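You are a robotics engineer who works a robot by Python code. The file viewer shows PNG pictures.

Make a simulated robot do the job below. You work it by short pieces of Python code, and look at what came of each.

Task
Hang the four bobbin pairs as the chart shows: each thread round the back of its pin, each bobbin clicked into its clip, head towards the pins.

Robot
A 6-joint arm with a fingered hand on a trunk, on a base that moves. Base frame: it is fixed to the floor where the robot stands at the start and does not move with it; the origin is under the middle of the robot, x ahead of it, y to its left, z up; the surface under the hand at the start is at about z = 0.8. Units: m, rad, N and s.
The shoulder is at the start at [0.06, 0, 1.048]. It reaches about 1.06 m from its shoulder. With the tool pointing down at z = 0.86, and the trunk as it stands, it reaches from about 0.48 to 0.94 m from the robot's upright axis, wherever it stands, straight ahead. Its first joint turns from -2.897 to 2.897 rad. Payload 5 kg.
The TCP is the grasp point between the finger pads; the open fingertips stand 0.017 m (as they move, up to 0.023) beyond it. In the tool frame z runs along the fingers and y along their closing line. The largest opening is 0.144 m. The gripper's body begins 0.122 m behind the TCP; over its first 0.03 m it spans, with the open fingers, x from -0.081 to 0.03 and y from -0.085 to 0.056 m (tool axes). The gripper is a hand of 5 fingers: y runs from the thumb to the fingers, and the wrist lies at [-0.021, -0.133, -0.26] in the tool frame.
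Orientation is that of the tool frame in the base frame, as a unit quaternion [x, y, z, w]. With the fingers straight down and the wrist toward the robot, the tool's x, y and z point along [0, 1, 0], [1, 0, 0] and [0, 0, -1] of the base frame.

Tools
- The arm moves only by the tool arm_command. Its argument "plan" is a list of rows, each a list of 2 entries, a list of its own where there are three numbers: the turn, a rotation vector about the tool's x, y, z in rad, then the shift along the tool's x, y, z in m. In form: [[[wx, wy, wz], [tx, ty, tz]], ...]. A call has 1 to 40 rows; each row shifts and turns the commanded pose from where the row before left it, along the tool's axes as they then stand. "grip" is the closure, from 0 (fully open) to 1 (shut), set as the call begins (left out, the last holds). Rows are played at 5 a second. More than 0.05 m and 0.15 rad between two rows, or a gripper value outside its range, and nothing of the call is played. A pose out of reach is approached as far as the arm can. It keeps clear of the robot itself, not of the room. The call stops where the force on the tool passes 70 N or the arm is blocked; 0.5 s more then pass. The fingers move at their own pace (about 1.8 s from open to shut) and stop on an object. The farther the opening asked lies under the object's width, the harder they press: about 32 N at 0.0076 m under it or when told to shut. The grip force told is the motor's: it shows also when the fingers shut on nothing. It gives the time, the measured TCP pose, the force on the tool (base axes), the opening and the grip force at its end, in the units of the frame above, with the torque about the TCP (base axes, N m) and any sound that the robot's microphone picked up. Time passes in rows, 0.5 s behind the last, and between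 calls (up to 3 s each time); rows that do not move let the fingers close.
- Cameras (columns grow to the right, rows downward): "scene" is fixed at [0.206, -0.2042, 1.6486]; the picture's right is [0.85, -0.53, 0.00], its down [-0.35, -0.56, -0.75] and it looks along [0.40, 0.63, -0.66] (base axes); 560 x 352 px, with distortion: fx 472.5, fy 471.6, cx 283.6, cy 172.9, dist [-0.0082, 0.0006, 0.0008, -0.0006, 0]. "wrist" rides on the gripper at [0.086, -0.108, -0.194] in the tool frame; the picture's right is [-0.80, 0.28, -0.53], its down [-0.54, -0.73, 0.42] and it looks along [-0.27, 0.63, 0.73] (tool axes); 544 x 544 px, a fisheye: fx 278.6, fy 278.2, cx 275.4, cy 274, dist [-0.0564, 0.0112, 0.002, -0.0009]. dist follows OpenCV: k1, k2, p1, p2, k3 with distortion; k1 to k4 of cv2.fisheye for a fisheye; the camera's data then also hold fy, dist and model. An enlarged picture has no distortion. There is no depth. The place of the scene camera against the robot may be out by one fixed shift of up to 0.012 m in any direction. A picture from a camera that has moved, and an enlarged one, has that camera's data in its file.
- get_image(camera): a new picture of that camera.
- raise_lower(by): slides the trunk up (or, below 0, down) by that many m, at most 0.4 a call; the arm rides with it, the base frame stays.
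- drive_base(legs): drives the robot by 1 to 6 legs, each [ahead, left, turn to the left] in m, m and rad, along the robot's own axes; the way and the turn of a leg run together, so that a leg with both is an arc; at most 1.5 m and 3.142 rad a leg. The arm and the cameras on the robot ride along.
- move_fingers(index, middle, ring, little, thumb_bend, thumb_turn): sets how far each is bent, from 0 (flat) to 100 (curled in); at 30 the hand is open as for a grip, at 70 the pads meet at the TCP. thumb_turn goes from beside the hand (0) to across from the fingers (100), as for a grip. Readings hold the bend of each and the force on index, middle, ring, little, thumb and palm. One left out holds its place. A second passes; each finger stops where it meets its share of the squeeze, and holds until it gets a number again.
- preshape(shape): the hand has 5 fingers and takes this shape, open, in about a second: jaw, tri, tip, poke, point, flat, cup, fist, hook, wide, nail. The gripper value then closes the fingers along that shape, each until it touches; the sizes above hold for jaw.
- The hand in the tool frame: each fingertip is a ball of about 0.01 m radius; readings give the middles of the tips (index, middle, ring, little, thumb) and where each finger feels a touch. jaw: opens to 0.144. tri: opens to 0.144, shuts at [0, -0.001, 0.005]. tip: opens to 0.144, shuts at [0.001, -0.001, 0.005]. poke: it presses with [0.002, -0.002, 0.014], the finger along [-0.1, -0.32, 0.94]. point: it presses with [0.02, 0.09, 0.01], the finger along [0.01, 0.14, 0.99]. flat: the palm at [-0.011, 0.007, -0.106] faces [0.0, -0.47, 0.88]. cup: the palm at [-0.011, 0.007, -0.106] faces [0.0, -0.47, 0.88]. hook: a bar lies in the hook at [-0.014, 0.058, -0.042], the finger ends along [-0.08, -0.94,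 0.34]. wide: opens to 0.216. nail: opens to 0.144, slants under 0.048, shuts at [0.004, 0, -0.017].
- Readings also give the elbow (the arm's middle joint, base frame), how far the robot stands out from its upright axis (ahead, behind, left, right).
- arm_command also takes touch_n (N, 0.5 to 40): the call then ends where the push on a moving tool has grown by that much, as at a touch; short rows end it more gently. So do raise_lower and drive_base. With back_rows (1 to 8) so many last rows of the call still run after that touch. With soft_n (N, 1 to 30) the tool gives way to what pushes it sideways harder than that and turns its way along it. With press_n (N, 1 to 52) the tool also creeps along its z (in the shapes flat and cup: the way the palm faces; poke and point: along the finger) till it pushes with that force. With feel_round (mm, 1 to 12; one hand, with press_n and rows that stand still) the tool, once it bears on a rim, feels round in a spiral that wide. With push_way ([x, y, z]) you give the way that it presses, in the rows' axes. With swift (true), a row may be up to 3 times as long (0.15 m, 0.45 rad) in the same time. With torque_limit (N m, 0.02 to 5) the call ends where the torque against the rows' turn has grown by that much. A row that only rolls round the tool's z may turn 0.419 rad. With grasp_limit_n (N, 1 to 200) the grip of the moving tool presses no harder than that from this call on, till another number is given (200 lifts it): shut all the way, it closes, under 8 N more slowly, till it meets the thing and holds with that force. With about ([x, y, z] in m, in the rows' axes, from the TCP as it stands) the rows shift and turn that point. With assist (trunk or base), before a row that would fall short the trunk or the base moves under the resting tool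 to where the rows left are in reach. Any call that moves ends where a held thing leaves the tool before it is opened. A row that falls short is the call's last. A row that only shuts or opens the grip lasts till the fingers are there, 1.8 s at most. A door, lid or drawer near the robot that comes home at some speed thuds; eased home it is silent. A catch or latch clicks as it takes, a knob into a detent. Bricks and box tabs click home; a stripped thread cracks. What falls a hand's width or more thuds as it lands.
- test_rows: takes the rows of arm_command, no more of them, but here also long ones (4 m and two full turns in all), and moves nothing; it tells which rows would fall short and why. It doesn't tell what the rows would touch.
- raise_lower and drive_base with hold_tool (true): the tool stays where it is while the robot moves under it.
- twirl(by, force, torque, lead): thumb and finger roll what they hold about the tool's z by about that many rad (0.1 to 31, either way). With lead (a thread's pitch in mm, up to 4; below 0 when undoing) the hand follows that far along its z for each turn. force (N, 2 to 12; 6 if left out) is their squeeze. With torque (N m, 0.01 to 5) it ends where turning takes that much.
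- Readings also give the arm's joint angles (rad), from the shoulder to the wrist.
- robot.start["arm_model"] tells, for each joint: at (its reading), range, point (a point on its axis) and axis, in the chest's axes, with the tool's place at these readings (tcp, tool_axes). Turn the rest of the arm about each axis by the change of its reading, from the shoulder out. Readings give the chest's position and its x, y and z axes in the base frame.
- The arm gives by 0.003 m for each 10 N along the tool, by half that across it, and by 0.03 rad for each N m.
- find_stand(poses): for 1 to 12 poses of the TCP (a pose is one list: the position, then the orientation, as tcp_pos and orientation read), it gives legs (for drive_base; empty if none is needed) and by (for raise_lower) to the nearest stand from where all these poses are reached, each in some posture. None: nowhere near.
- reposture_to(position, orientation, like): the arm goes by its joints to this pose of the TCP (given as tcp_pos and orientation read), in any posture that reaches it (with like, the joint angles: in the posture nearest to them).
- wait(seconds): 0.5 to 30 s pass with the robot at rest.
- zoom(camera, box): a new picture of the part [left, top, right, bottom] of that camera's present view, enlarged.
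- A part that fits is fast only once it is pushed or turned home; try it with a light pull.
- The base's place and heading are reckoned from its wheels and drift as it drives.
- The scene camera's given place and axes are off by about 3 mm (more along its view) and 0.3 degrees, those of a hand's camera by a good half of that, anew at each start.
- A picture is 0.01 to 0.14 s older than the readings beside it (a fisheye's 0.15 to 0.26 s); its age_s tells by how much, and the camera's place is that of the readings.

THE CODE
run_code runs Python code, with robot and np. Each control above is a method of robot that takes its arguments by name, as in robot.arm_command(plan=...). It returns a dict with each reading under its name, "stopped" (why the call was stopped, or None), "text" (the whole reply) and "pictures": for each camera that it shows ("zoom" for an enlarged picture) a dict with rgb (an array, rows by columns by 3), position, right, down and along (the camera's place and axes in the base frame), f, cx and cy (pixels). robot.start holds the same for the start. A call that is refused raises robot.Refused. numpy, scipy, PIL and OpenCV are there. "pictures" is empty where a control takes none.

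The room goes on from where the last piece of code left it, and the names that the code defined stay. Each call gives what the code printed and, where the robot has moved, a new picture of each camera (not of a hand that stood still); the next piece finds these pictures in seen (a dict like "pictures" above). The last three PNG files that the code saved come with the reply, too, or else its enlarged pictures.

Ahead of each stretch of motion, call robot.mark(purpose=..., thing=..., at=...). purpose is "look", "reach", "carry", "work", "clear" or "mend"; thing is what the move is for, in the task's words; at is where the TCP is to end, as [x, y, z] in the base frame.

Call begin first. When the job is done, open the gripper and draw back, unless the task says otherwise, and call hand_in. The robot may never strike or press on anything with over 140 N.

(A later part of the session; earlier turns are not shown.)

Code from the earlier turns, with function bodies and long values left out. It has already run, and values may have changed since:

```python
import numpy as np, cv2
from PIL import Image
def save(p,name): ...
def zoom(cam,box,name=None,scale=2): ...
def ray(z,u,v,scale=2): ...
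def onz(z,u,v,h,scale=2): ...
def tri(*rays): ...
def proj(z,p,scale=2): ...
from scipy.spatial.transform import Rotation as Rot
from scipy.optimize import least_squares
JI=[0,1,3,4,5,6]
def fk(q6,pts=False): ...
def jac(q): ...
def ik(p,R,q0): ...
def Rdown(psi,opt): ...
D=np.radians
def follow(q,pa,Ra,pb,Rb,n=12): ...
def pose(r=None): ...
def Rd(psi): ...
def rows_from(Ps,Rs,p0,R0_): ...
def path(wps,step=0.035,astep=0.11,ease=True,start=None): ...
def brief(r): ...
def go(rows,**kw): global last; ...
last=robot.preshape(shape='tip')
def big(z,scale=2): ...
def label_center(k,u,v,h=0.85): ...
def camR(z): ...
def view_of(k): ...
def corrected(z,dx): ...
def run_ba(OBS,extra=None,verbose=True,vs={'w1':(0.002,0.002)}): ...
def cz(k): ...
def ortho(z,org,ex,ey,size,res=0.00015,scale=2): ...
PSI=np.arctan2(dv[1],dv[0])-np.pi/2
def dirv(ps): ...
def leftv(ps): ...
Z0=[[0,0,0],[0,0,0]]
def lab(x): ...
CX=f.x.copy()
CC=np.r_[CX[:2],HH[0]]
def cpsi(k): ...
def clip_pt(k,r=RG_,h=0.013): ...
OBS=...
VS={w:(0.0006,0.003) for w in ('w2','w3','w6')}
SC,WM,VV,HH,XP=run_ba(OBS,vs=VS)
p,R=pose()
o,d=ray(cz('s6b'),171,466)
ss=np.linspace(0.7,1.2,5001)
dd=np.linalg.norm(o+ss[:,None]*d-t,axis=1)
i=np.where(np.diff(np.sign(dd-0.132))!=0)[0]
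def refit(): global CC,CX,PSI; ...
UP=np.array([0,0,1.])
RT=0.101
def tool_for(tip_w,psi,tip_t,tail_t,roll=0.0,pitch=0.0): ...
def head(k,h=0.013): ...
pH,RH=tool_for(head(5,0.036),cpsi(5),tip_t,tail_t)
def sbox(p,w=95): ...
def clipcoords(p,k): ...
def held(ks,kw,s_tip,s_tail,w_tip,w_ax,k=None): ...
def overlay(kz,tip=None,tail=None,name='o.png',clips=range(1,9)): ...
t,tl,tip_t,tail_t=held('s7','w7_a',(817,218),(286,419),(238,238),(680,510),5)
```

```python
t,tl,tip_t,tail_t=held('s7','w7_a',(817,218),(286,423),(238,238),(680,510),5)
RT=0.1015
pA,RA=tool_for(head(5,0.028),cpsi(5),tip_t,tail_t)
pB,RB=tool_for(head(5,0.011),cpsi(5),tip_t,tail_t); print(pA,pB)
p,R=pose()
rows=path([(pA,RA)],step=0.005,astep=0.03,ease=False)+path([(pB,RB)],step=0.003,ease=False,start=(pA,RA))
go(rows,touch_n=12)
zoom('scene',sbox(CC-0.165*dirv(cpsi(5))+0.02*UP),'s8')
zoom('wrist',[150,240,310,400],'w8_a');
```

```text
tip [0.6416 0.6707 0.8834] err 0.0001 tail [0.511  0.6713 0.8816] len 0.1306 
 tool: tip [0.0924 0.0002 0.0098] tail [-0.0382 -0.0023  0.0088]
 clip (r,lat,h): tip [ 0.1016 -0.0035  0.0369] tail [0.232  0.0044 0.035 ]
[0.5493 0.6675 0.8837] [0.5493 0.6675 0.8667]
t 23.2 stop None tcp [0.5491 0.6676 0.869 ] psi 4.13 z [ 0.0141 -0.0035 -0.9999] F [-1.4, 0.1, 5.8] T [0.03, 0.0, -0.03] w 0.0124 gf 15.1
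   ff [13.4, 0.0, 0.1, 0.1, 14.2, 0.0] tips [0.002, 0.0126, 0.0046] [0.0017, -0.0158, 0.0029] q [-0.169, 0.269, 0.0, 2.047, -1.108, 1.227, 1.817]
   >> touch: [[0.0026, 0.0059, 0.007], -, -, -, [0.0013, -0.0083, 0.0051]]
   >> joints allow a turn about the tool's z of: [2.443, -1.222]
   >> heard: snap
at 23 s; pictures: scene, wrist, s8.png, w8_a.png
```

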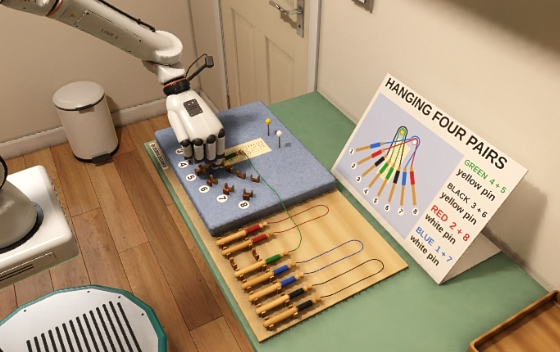

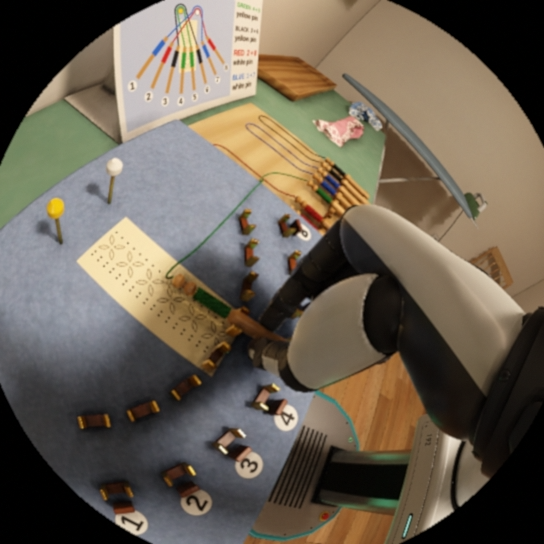

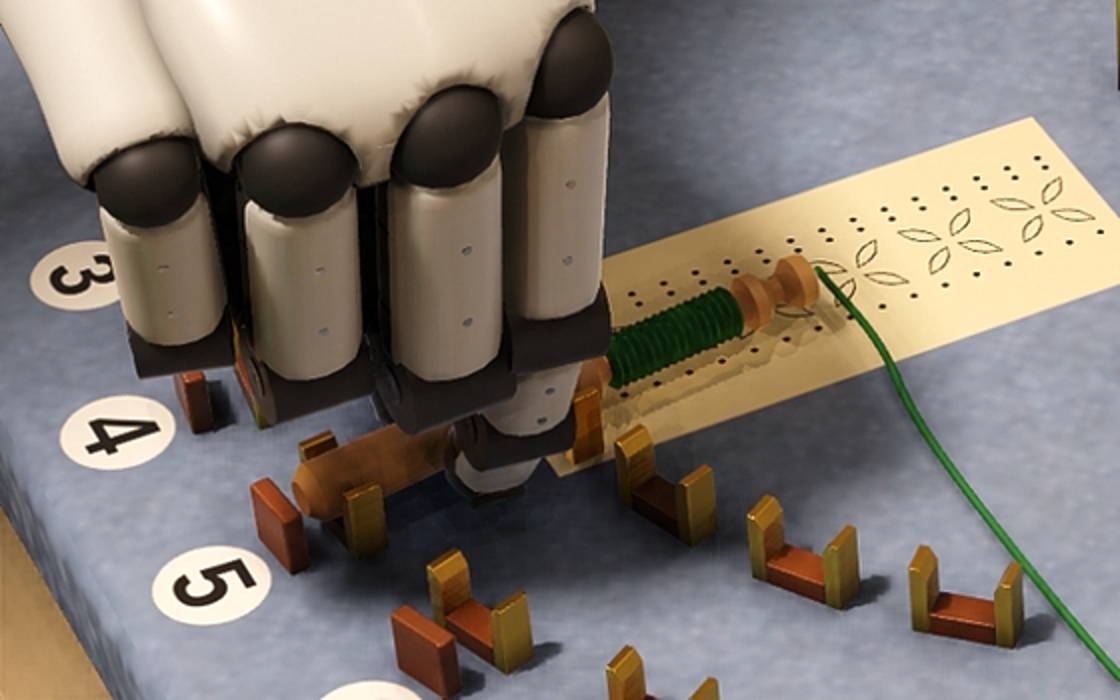

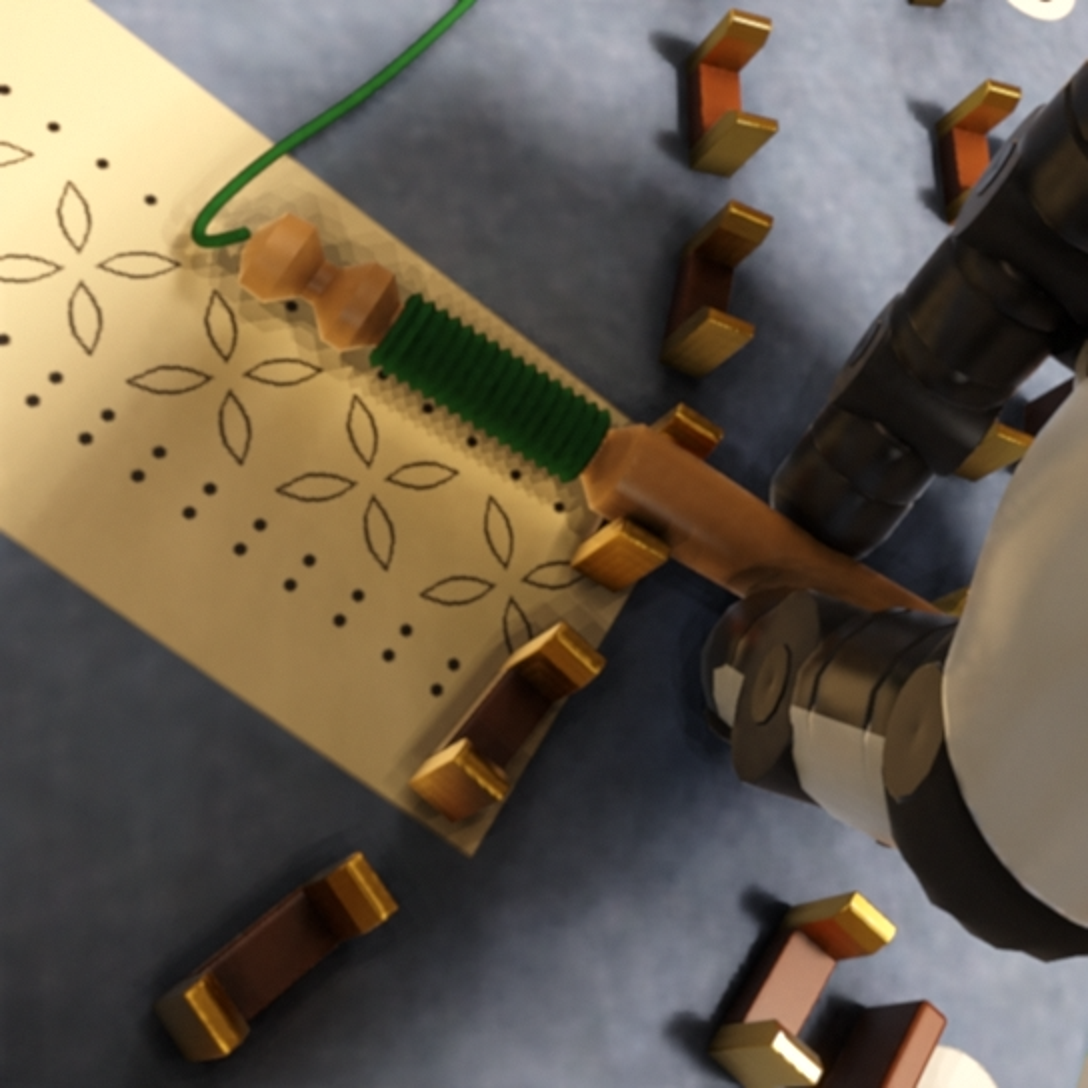

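```python
t,tl,tip_t,tail_t=held('s8','w8_a',(820,271),(301,491),(245,234),(680,507),5)
robot.mark(purpose='work',thing='green bobbin in clip 5',at=[float(x) for x in pose()[0]+0.001*UP])
go([[[0,0,0],[0,0,-0.0016]],[[0,0,0],[0,0,-0.0015]],Z0,Z0,Z0])
zoom('wrist',[150,240,310,400],'w9_a');
```

```text
tip [0.6412 0.6739 0.8606] err 0.0005 tail [0.5111 0.6681 0.86  ] len 0.1302 
 tool: tip [0.0922 0.0003 0.0096] tail [-0.038  -0.0033  0.0085]
 clip (r,lat,h): tip [ 0.1019 -0.0002  0.0141] tail [0.2321 0.0012 0.0134]
t 24.4 stop None tcp [0.5486 0.6673 0.8694] psi 4.13 z [ 0.0121 -0.0016 -0.9999] F [-2.0, 1.1, 0.0] T [0.01, -0.02, -0.06] w 0.0124 gf 14.7
   ff [11.5, 0.0, 0.0, 0.0, 12.8, 0.0] tips [0.002, 0.0126, 0.0046] [0.0011, -0.0164, 0.0046] q [-0.169, 0.267, 0.0, 2.049, -1.108, 1.227, 1.813]
   >> mean force: [-1.72, 0.46, 0.77]
   >> touch: [[0.0013, 0.006, 0.0059], -, -, -, [0.0011, -0.0084, 0.0057]]
   >> joints allow a turn about the tool's z of: [2.443, -1.047]
at 24 s; pictures: scene, wrist, w9_a.png
```

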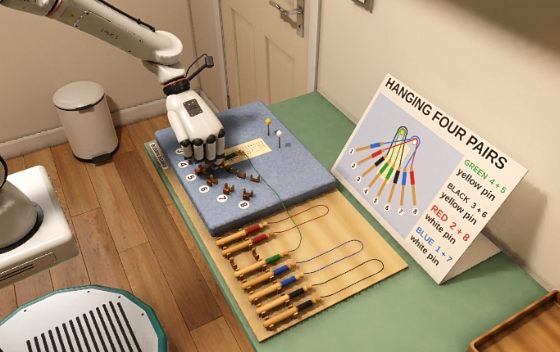

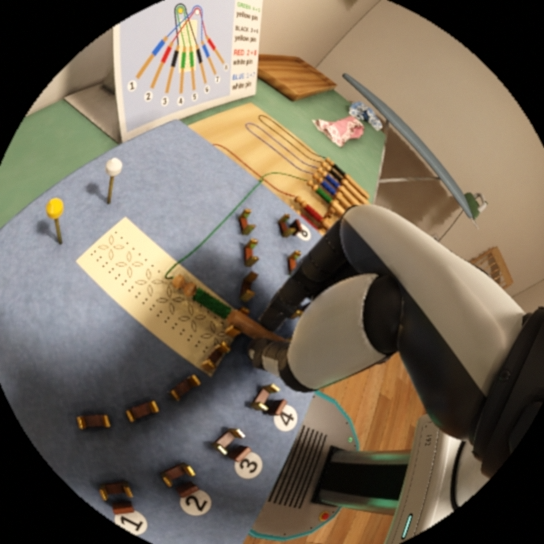

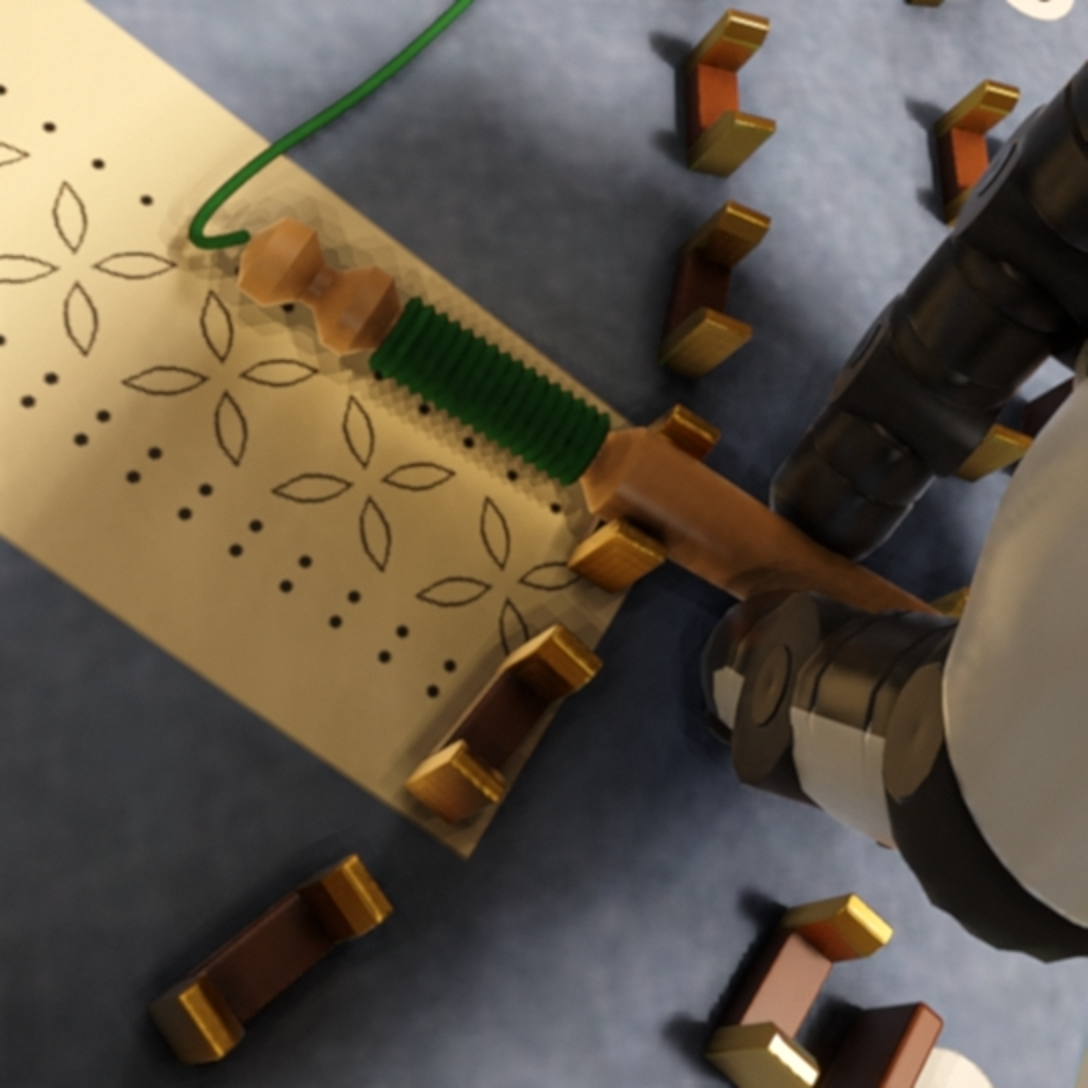

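```python
go([[[0,0,0],[0,0,-0.0012]],Z0,Z0,Z0])
zoom('wrist',[150,240,310,400],'w9_a');
```

```text
t 25.9 stop None tcp [0.5494 0.6655 0.8693] psi 4.24 z [ 0.0141 -0.0015 -0.9999] F [1.2, 1.6, -0.4] T [0.01, 0.02, 0.0] w 0.0117 gf 14.3
   ff [12.0, 0.1, 0.1, 0.0, 13.0, 0.0] tips [0.002, 0.0126, 0.0046] [0.0011, -0.0164, 0.0046] q [-0.168, 0.264, 0.0, 2.049, -1.108, 1.229, 1.812]
   >> mean force: [0.0, -0.17, -0.03]
   >> touch: [[0.0018, 0.0056, 0.0059], -, -, -, [0.0008, -0.0076, 0.0056]]
   >> joints allow a turn about the tool's z of: [2.443, -1.047]
   >> heard: pop
at 26 s; pictures: scene, wrist, w9_a.png
```

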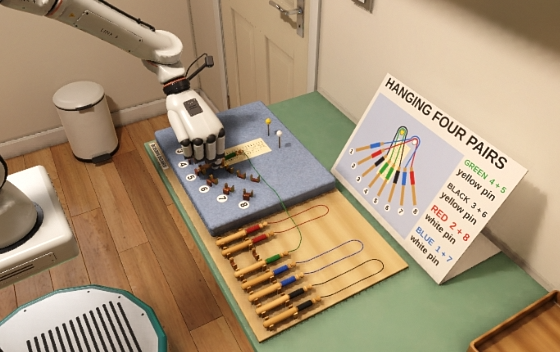

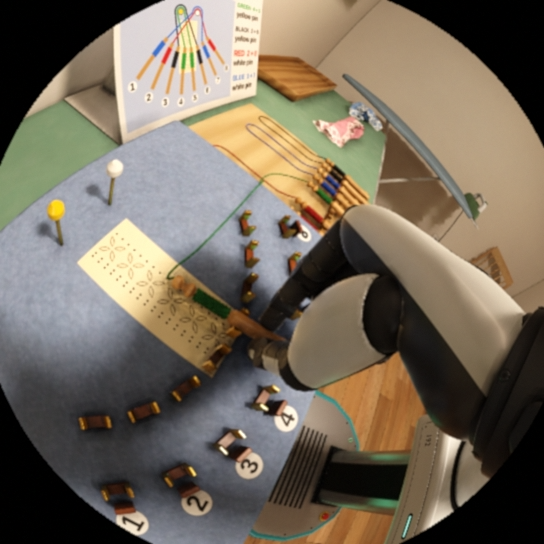

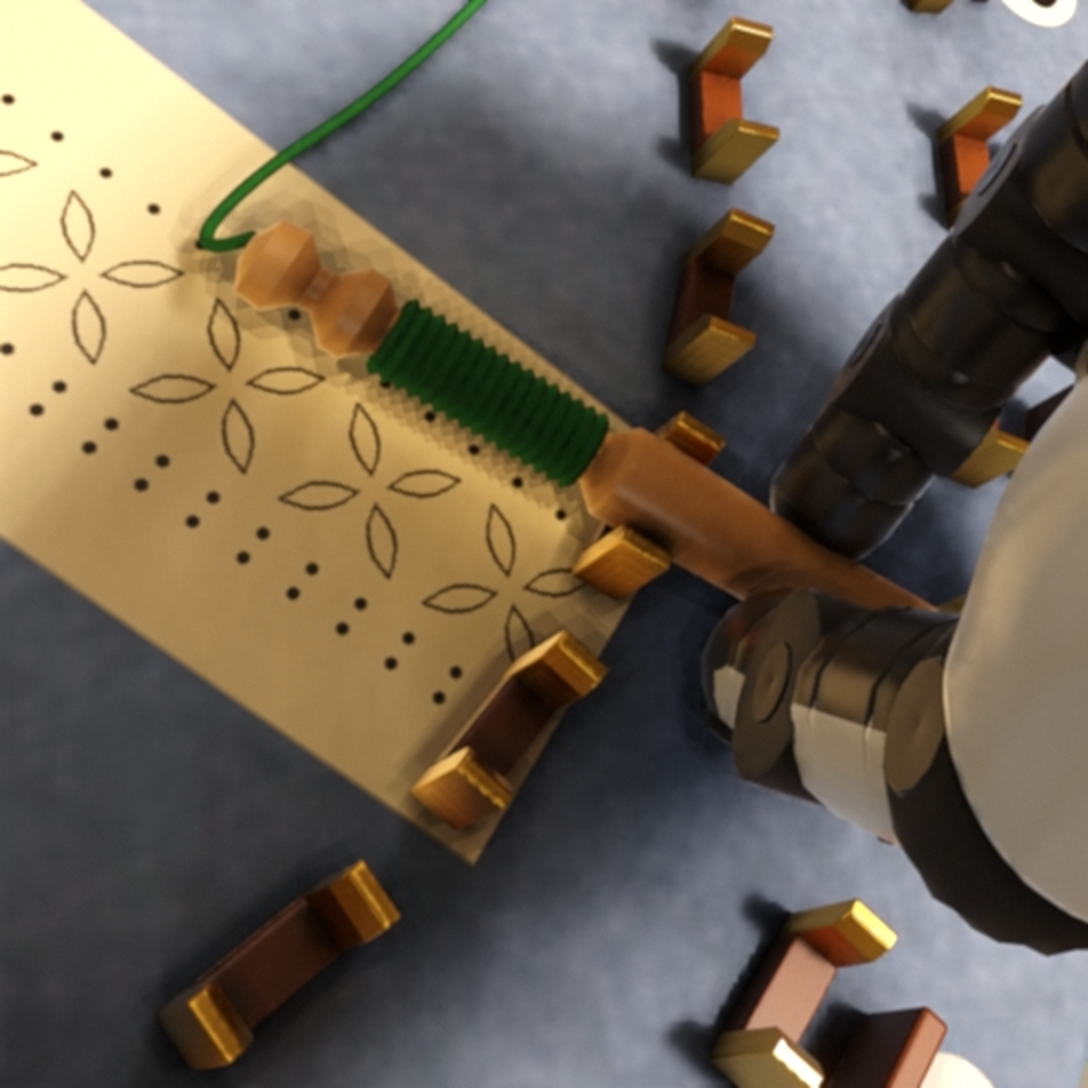

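```python
robot.mark(purpose='mend',thing='green bobbin in clip 5',at=[0.548,0.667,0.868])
p,R=pose()
back=-0.001*dirv(cpsi(5))
Ps=[p+0.006*UP,p+0.012*UP+back,p+0.012*UP+back]+[p+back+h*UP for h in (0.008,0.004,0.001,-0.002,-0.004,-0.0055)]
go(rows_from(Ps,[R]*len(Ps),p,R)+[Z0,Z0],touch_n=14)
zoom('scene',sbox(CC-0.165*dirv(cpsi(5))+0.02*UP),'s8')
zoom('wrist',[150,240,310,400],'w8_a');
```

```text
t 28.3 stop None tcp [0.5477 0.6664 0.8692] psi 4.01 z [ 0.0141 -0.0015 -0.9999] F [-2.3, 0.9, 8.0] T [0.0, 0.02, -0.05] w 0.0125 gf 15.2
   ff [14.2, 0.0, 0.0, 0.1, 15.6, 0.0] tips [0.002, 0.0126, 0.0046] [-0.0002, -0.0159, 0.0035] q [-0.168, 0.265, 0.0, 2.053, -1.108, 1.223, 1.82]
   >> mean force: [-2.34, 1.0, 8.85]
   >> touch: [[0.0018, 0.0055, 0.0065], -, -, -, [0.0004, -0.0081, 0.0047]]
   >> joints allow a turn about the tool's z of: [2.443, -1.222]
   >> heard: snap
at 28 s; pictures: scene, wrist, s8.png, w8_a.png
```

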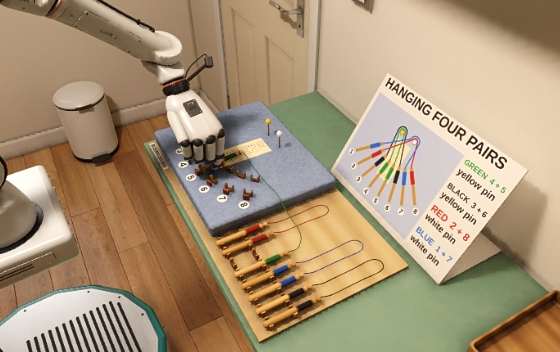

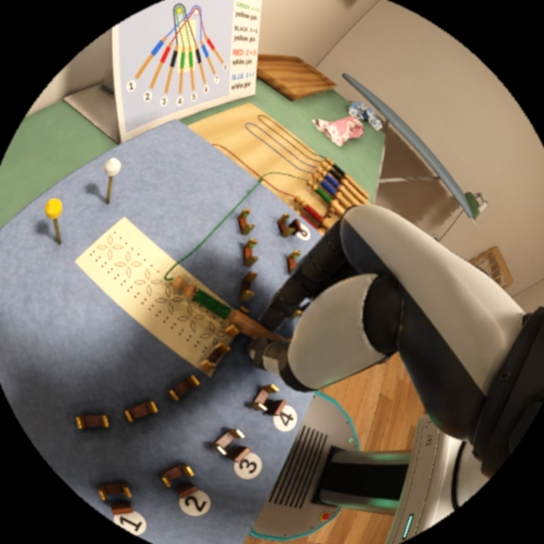

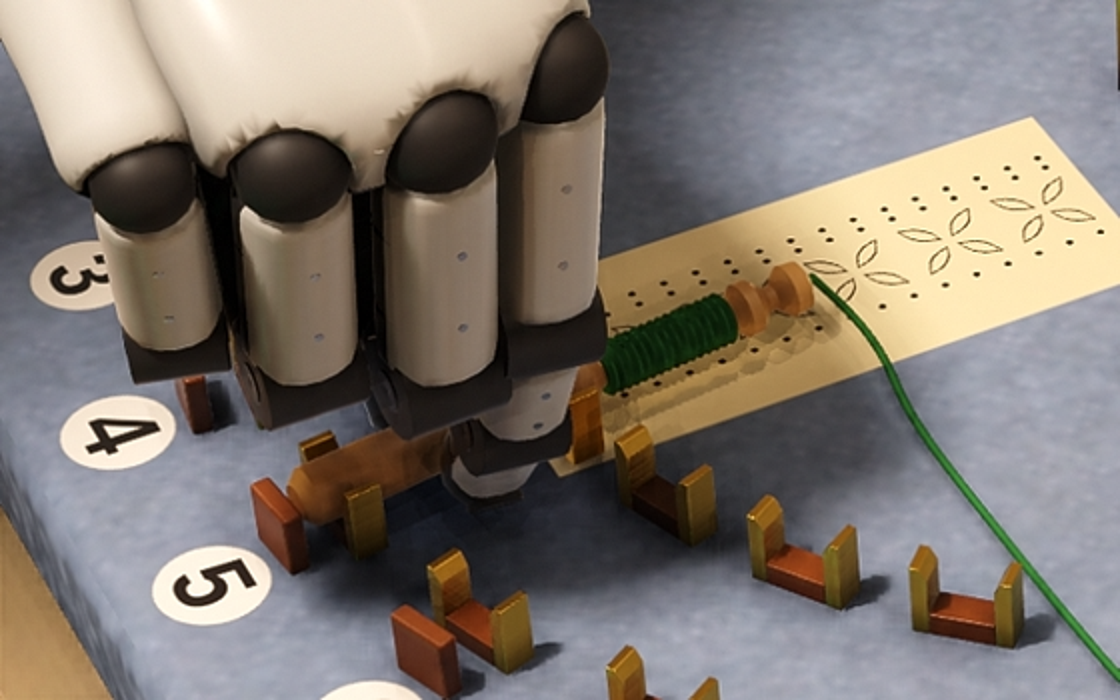

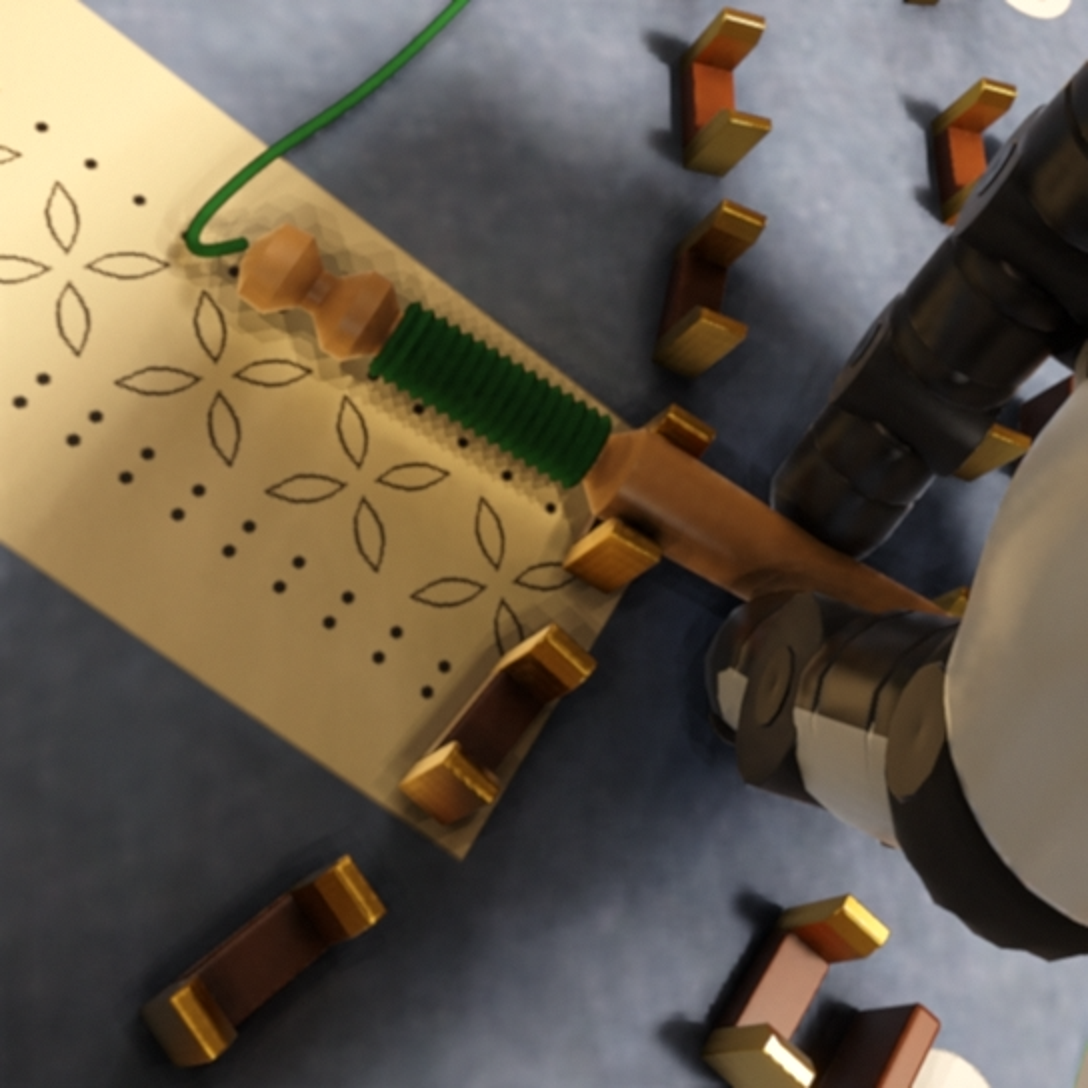

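```python
t,tl,tip_t,tail_t=held('s8','w8_a',(814,279),(296,495),(244,244),(680,510),5)
tips=np.array([XP['t_'+n] for n in ['red1','red2','green1','green2','blue1','blue2','black1','black2']])
dv=tips[0]-tips[-1]; PSI=np.arctan2(dv[1],dv[0])-np.pi/2; print(np.degrees(PSI))
def grasp_pt(n,lat=-0.001): return XP['t_'+n]-0.0925*dirv(PSI)+lat*leftv(PSI)
def fl(p): return [round(float(x),4) for x in p]
p,R=pose()
robot.mark(purpose='clear',thing='green bobbin in clip 5',at=fl(p+0.04*UP))
Ps=[p+h*UP for h in (0.001,0.001,0.001,0.006,0.018,0.04)]
go(rows_from(Ps,[R]*len(Ps),p,R),grip=0.875)
zoom('scene',sbox(CC-0.165*dirv(cpsi(5))+0.02*UP),'s9');
```

```text
tip [0.64   0.6734 0.8594] err 0.0002 tail [0.5094 0.6668 0.8606] len 0.1308 
 tool: tip [ 0.0924 -0.0006  0.0111] tail [-0.0383 -0.0031  0.008 ]
 clip (r,lat,h): tip [ 0.103  -0.0006  0.0129] tail [ 0.2339 -0.      0.0141]
-3.331372336324334
t 30.0 stop None tcp [0.5466 0.6669 0.905 ] psi 4.24 z [ 0.0141 -0.0015 -0.9999] F [-0.1, 0.5, -0.1] T [0.0, -0.03, 0.0] w 0.0185 gf 0.1
   ff [0.1, 0.1, 0.1, 0.1, 0.0, 0.0] tips [0.0011, 0.019, 0.0057] [0.0001, -0.0203, 0.0035] q [-0.168, 0.204, 0.0, 2.026, -1.103, 1.302, 1.723]
   >> joints allow a turn about the tool's z of: [2.443, -1.047]
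at 30 s; pictures: scene, wrist, s9.png
```

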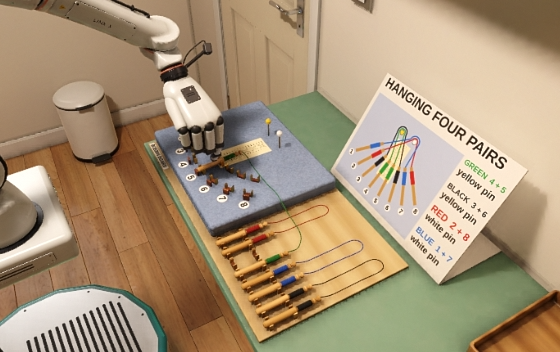

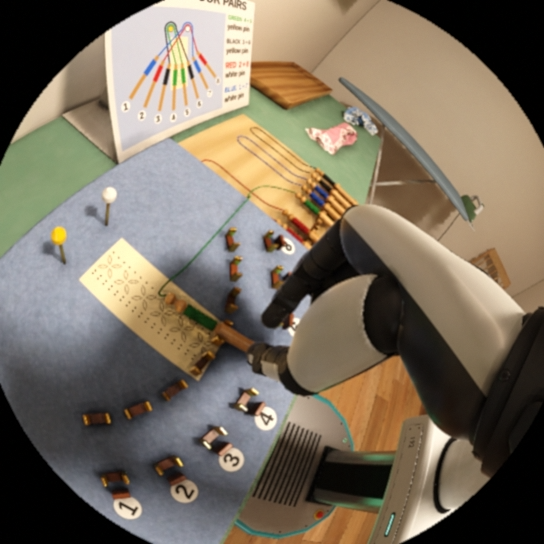

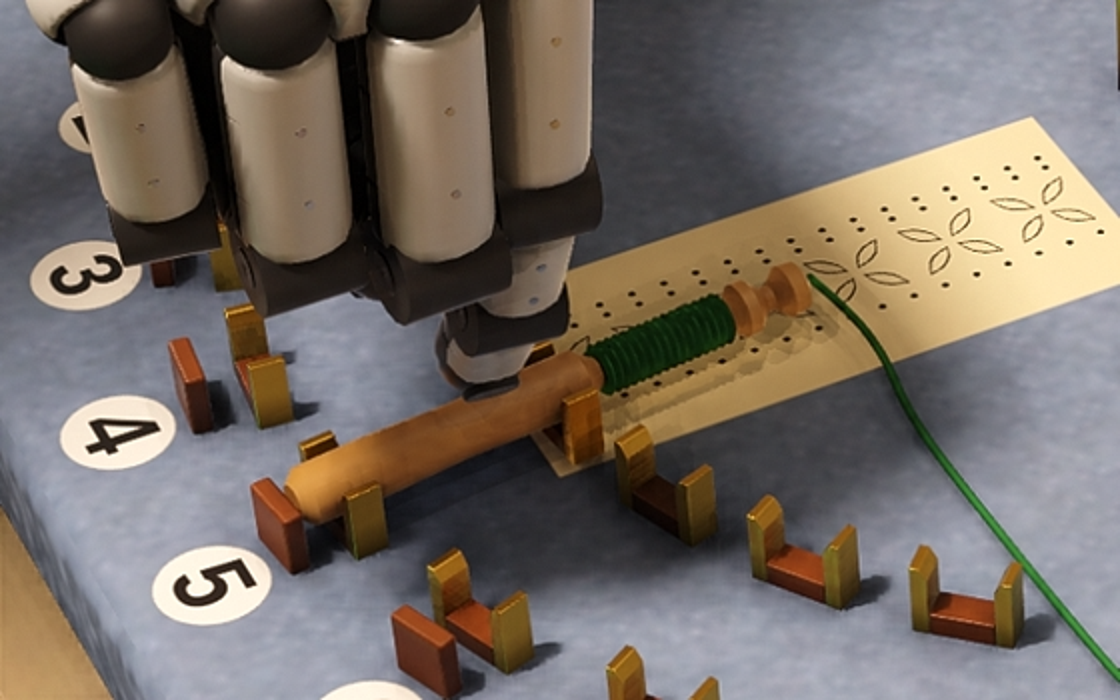

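```python
RT=0.103
g=grasp_pt('green2',-0.0005); print(g)
robot.mark(purpose='reach',thing='second green bobbin',at=fl([g[0],g[1],0.827]))
go(path([([0.52,0.53,0.925],Rd(0)),([g[0]+0.003,g[1]+0.02,0.895],Rd(PSI)),([g[0],g[1],0.853],Rd(PSI))],step=0.04),grip=0.905)
zoom('wrist',[130,240,300,440],'w10_a')
def tray_overlay(kz,name='o.png'):
    z=cz(kz); im=big(z).copy()
    for n in XP:
        if n[0]=='t':
            t=XP[n]; a=-dirv(PSI); v=np.cross(a,t-z['position']); v/=np.linalg.norm(v)
            if (t-z['position'])@z['along']<0.02: continue
            cv2.circle(im,tuple(proj(z,t).round().astype(int).tolist()),3,(255,0,255),-1)
            for sg in (-1,1): cv2.line(im,tuple(proj(z,t+a*0.062+sg*0.0069*v).round().astype(int).tolist()),tuple(proj(z,t+a*0.128+sg*0.0069*v).round().astype(int).tolist()),(0,255,255),1)
    Image.fromarray(im).save(name)
tray_overlay('w10_a','w10_a.png')
```

```text
[0.4842 0.3531 0.8202]
t 33.1 stop None tcp [0.4852 0.354  0.8521] psi -3.67 z [-0.0041 -0.0019 -1.    ] F [-0.4, 1.0, 0.7] T [-0.02, 0.01, -0.06] w 0.0149 gf 0.1
   ff [0.1, 0.0, 0.0, 0.1, 0.0, 0.0] tips [0.0016, 0.0168, 0.0052] [0.0, -0.018, 0.0048] q [0.517, 0.325, 0.0, 2.016, -1.173, 0.859, 1.606]
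   >> joints allow a turn about the tool's z of: [2.967, -0.698]
at 33 s; pictures: scene, wrist, w10_a.png
```

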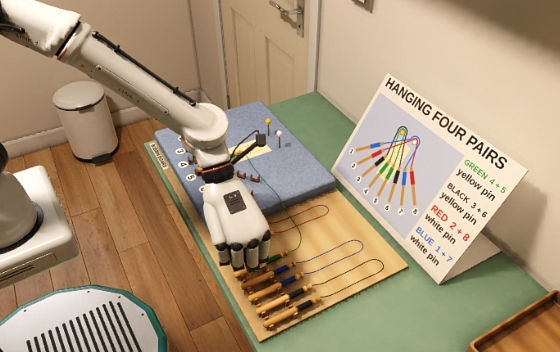

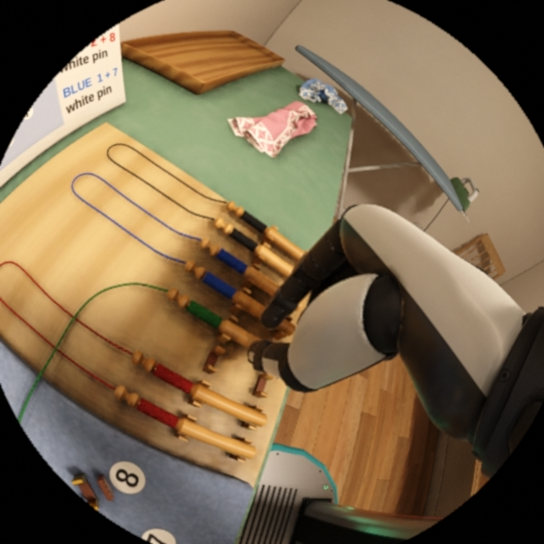

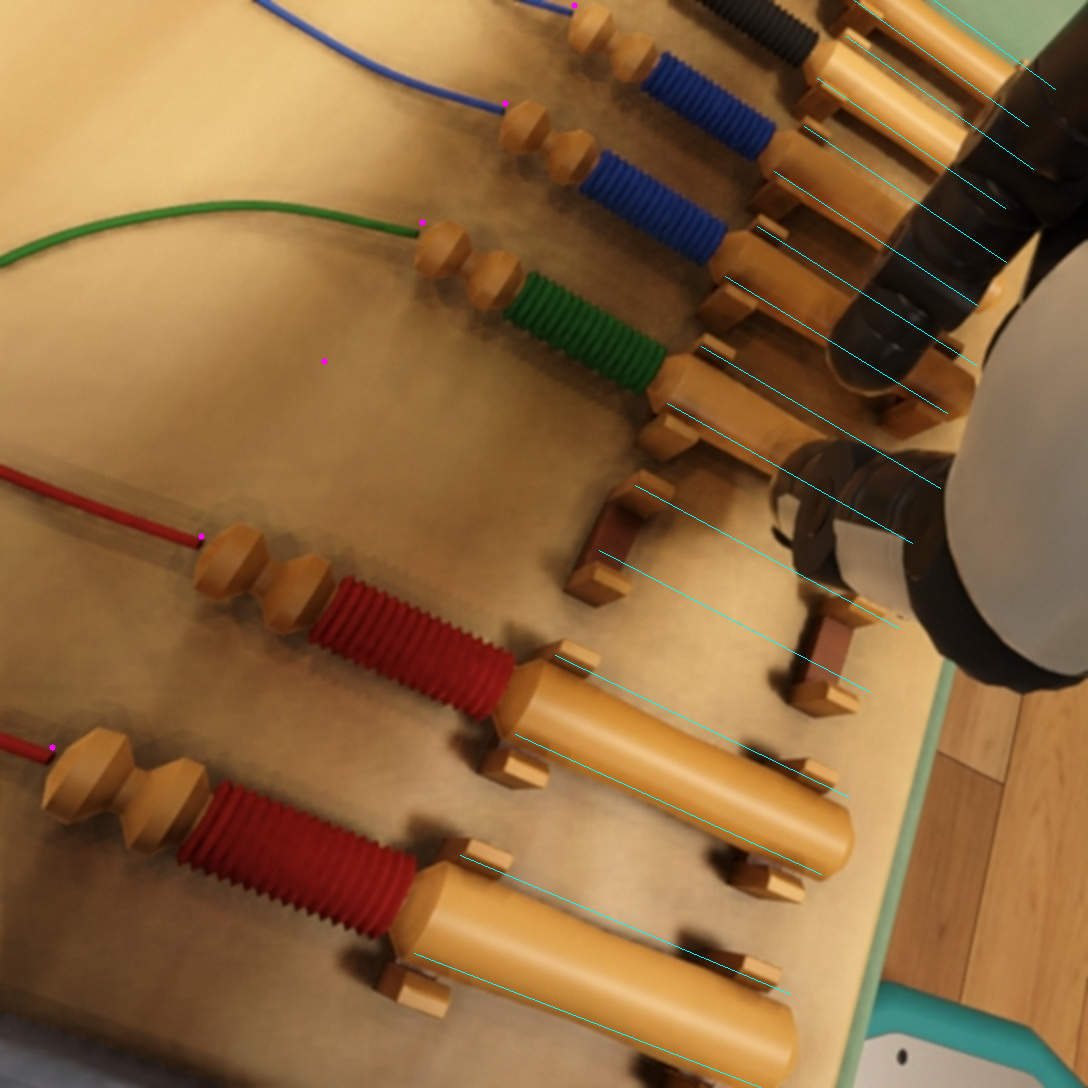

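```python
def seen_bobbin(kw,tip_uv,ax_uv,h=None):
    z=cz(kw); h=h or HH[1]
    t=onz(z,*tip_uv,h); a=onz(z,*ax_uv,h); e=(t-a)/np.linalg.norm(t-a); g=t-0.0925*e
    p,R=pose(); print('tip',t,'psi %.2f'%np.degrees(np.arctan2(e[1],e[0])),'grasp',g,'in tool',R.T@(g-p))
    return g,np.arctan2(e[1],e[0])
g,ps=seen_bobbin('w10_a',(417,233),(740,418))
def pick(g,ps,lat=-0.0015,z=0.826,roll=0.0):
    Rg=Rd(ps)@Rot.from_rotvec([roll,0,0]).as_matrix()
    q=g+lat*leftv(ps); q[2]=z
    go(path([(q+0.016*UP,Rg),(q,Rg)],step=0.005),touch_n=8)
    go([Z0,Z0],grip=1.0,grasp_limit_n=15)
pick(g,PSI,lat=-0.0012)
zoom('wrist',[150,240,310,400],'w11_a');
```

```text
tip [0.5762 0.3508 0.8201] psi -3.05 grasp [0.4839 0.3557 0.8201] in tool [-0.0013 -0.0017  0.032 ]
t 35.2 stop None tcp [0.4844 0.354  0.8285] psi -3.09 z [-0.0061 -0.0038 -1.    ] F [0.0, 1.0, 1.6] T [-0.04, 0.06, 0.01] w 0.0124 gf 0.0
   ff [2.1, 0.1, 0.1, 0.0, 0.1, 0.0] tips [-0.0002, 0.0169, 0.0062] [0.0, -0.018, 0.0048] q [0.517, 0.363, 0.0, 2.037, -1.218, 0.815, 1.684]
   >> touch: [[0.0013, 0.0254, 0.0043], -, -, -, -]
   >> joints allow a turn about the tool's z of: [2.793, -0.698]
t 36.1 stop None tcp [0.4836 0.355  0.8274] psi -3.09 z [-0.006  -0.0018 -1.    ] F [0.4, -0.6, -0.2] T [-0.02, -0.01, -0.03] w 0.0109 gf 14.8
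   ff [13.9, 0.0, 0.0, 0.0, 13.7, 0.0] tips [0.001, 0.0137, 0.0061] [-0.0001, -0.0155, 0.0043] q [0.517, 0.363, 0.0, 2.035, -1.216, 0.815, 1.684]
   >> mean force: [0.21, 0.35, 0.82]
   >> touch: [[0.0008, 0.0068, 0.0051], -, -, -, [-0.0002, -0.0071, 0.0037]]
   >> joints allow a turn about the tool's z of: [2.793, -0.698]
at 36 s; pictures: scene, wrist, w11_a.png
```

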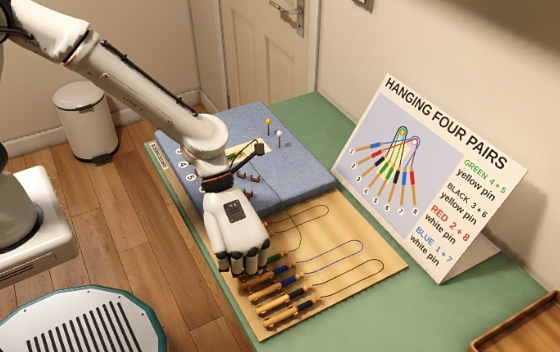

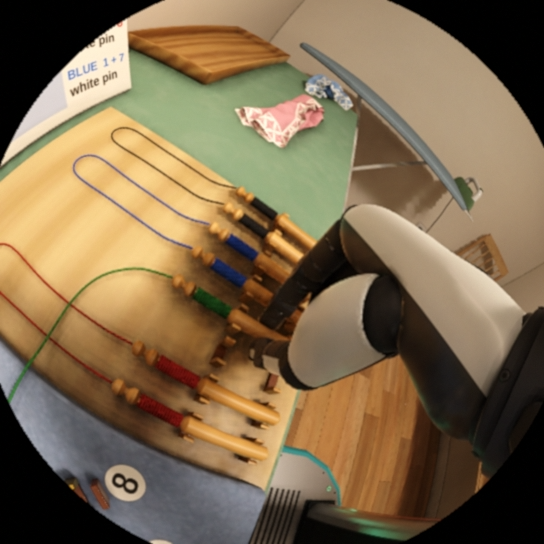

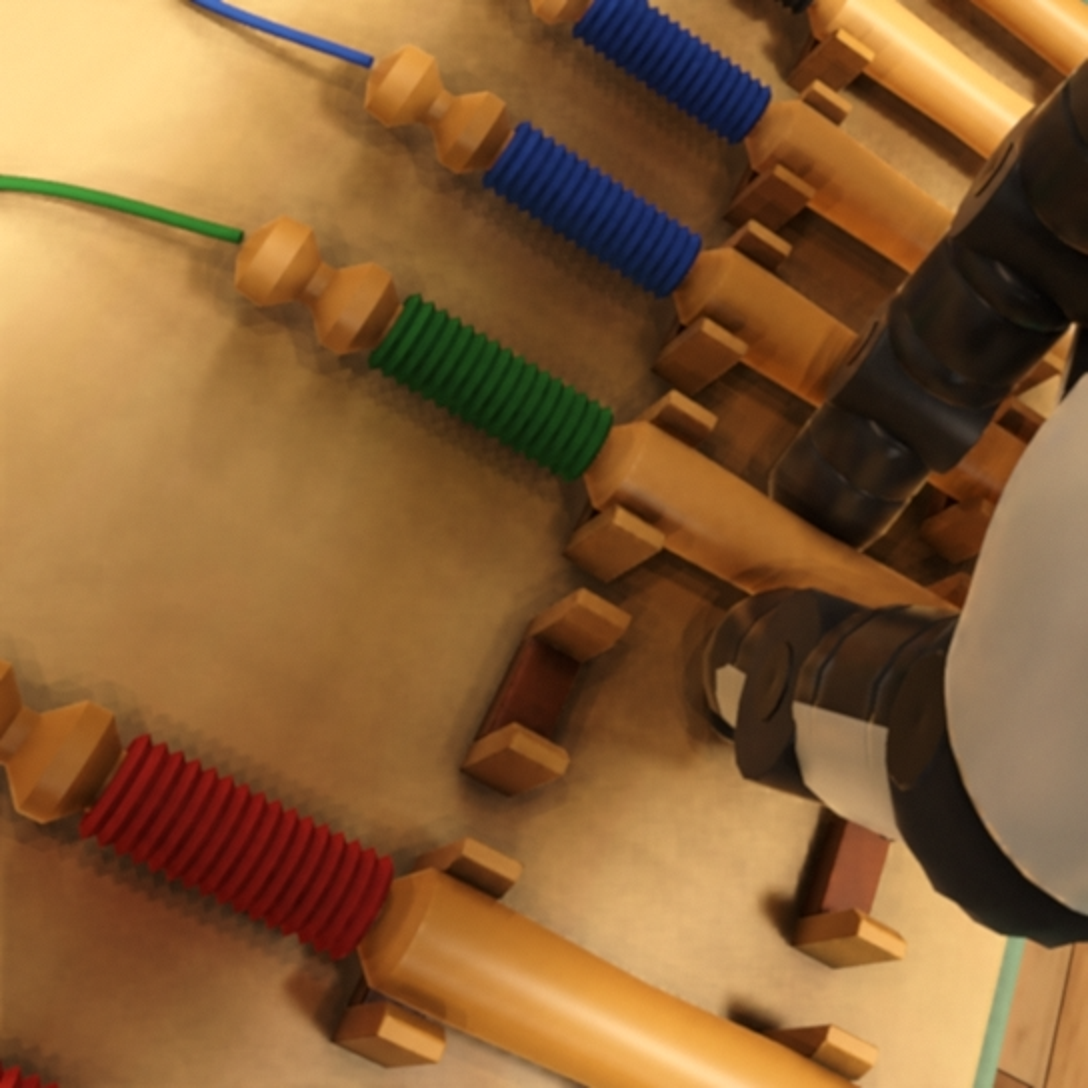

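```python
EU,EV=dirv(CX[3]),leftv(CX[3])
def W(u,v,h): return CC+u*EU+v*EV+h*UP
def UV(p): q=np.asarray(p)-CC; return np.array([q@EU,q@EV,q[2]])
print('yellow',UV(XP['Pybase']),'white',UV(XP['Pwbase']),[UV(head(k))[:2] for k in range(1,9)])
zs=cz('pins'); print('back edge',UV(onz(zs,800,370,HH[0])),UV(onz(zs,500,60,HH[0])))
NT=np.array([0.0923,-0.0005,0.009]); NL=np.array([-0.0385,-0.002,0.008])
def hw(u,v,h,psi_rel=0): return tool_for(W(u,v,h),CX[3]+D(psi_rel),NT,NL)
def lift_rows():
    p,R=pose(); return rows_from([p+0.006*UP,p+0.016*UP,p+0.032*UP],[R]*3,p,R),(p+0.032*UP,R)
print(UV(XP['t_green2']))
r1,st=lift_rows()
A=[hw(-0.14,-0.32,0.09),hw(-0.125,-0.27,0.2),hw(-0.085,-0.17,0.295),hw(-0.035,-0.06,0.335),hw(0.022,0.012,0.325)]
B=[hw(0.045,0.02,0.27),hw(0.058,0.035,0.235),hw(0.05,0.075,0.2),hw(0.005,0.10,0.16),hw(-0.05,0.085,0.105,-3),hw(-0.09,0.04,0.06,-6),hw(-0.1023,0.0117,0.036,-6.5)]
r2=path(A,step=0.03,start=st); print(len(r1+r2))
print(robot.test_rows(plan=r1+r2)['text'])
print(robot.test_rows(plan=rows_from([w[0] for w in A+B],[w[1] for w in A+B],*pose()))['text'])
q=np.array(last['joint angles'])[JI]; ch=np.array(last['chest position']); pa,Ra=fk(q)
for pb,Rb in A+B:
    q,w,sm=follow(q,pa,Ra,pb-ch,Rb); pa,Ra=pb-ch,Rb; print(pb,np.round(q,2),'%.4f %.3f'%(w,sm))
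```

```text
yellow [0.0001 0.0315 0.    ] white [ 0.     -0.0325 -0.    ] [array([-0.0722,  0.0735]), array([-0.0869,  0.0553]), array([-0.0971,  0.0344]), array([-0.1023,  0.0117]), array([-0.1023, -0.0117]), array([-0.0971, -0.0344]), array([-0.0869, -0.0553]), array([-0.0722, -0.0735])]
back edge [ 0.0635 -0.011   0.    ] [0.0626 0.1418 0.    ]
[-0.1468 -0.3406 -0.0264]
25
every row is in reach
fingertips at the last pose, as now bent (base frame): [[0.672, 0.679, 1.175], [0.659, 0.7, 1.254], [0.635, 0.705, 1.265], [0.62, 0.705, 1.274], [0.672, 0.708, 1.177]]
every row is in reach
fingertips at the last pose, as now bent (base frame): [[0.549, 0.697, 0.886], [0.538, 0.718, 0.965], [0.515, 0.726, 0.975], [0.5, 0.729, 0.984], [0.552, 0.726, 0.888]]
[0.4922 0.3722 0.9449] [ 0.47  0.16  1.97 -1.06  1.02  1.35] 0.0000 0.089
[0.5101 0.4213 1.0549] [ 0.36  0.05  1.82 -1.06  1.34  1.13] 0.0000 0.109
[0.5559 0.5188 1.1499] [ 0.14  0.09  1.55 -1.19  1.76  1.  ] 0.0000 0.102
[0.6122 0.6257 1.1899] [-0.08  0.26  1.23 -1.37  2.1   0.91] 0.0000 0.078
[0.6732 0.6943 1.1799] [-0.18  0.51  0.91 -1.5   2.31  0.82] 0.0000 0.052
[0.6967 0.7009 1.1249] [-0.19  0.56  0.96 -1.39  2.17  0.98] 0.0000 0.053
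[0.7105 0.7152 1.0899] [-0.21  0.61  0.97 -1.35  2.11  1.06] 0.0000 0.059
[0.7048 0.7556 1.0549] [-0.27  0.62  1.04 -1.31  2.07  1.18] 0.0000 0.061
[0.6614 0.7831 1.0149] [-0.33  0.52  1.3  -1.22  1.93  1.39] 0.0000 0.067
[0.6059 0.7762 0.9599] [-0.35  0.42  1.58 -1.13  1.77  1.63] 0.0000 0.085
[0.564  0.7384 0.9149] [-0.3   0.35  1.8  -1.07  1.61  1.79] 0.0000 0.103
[0.5502 0.7116 0.8909] [-0.26  0.34  1.89 -1.06  1.51  1.84] 0.0000 0.114
at 36 s; pictures: scene, wrist
```

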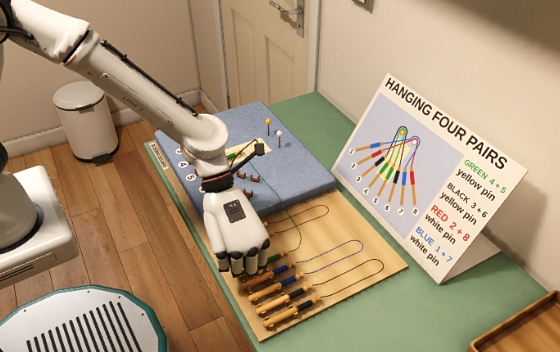

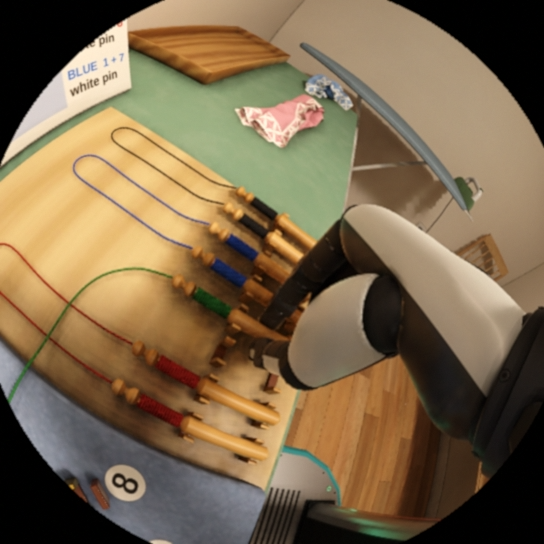

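```python
A=[hw(-0.13,-0.32,0.09),hw(-0.10,-0.27,0.2),hw(-0.068,-0.17,0.295),hw(-0.035,-0.06,0.338),hw(0.022,0.012,0.325)]
robot.mark(purpose='carry',thing='second green bobbin, thread round the yellow pin',at=fl(hw(-0.1023,0.0117,0.013,-6.5)[0]))
r1,st=lift_rows()
go(r1+path(A,step=0.028,start=st))
zoom('scene',[190,40,350,200],'s12');
```

```text
t 42.5 stop None tcp [0.6712 0.6927 1.181 ] psi -2.64 z [ 0.014  -0.0003 -0.9999] F [0.2, -0.3, -1.2] T [0.01, -0.01, 0.0] w 0.0086 gf 14.9
   ff [12.6, 0.1, 0.1, 0.0, 12.7, 0.0] tips [0.0022, 0.0125, 0.0049] [-0.0002, -0.0134, 0.004] q [-0.173, 0.485, 0.0, 0.937, -1.484, 2.286, 0.841]
   >> touch: [[0.0011, 0.0095, 0.0049], -, -, -, [0.0009, -0.0053, 0.0039]]
   >> joints allow a turn about the tool's z of: [0.175, -3.142]
at 43 s; pictures: scene, wrist, s12.png
```

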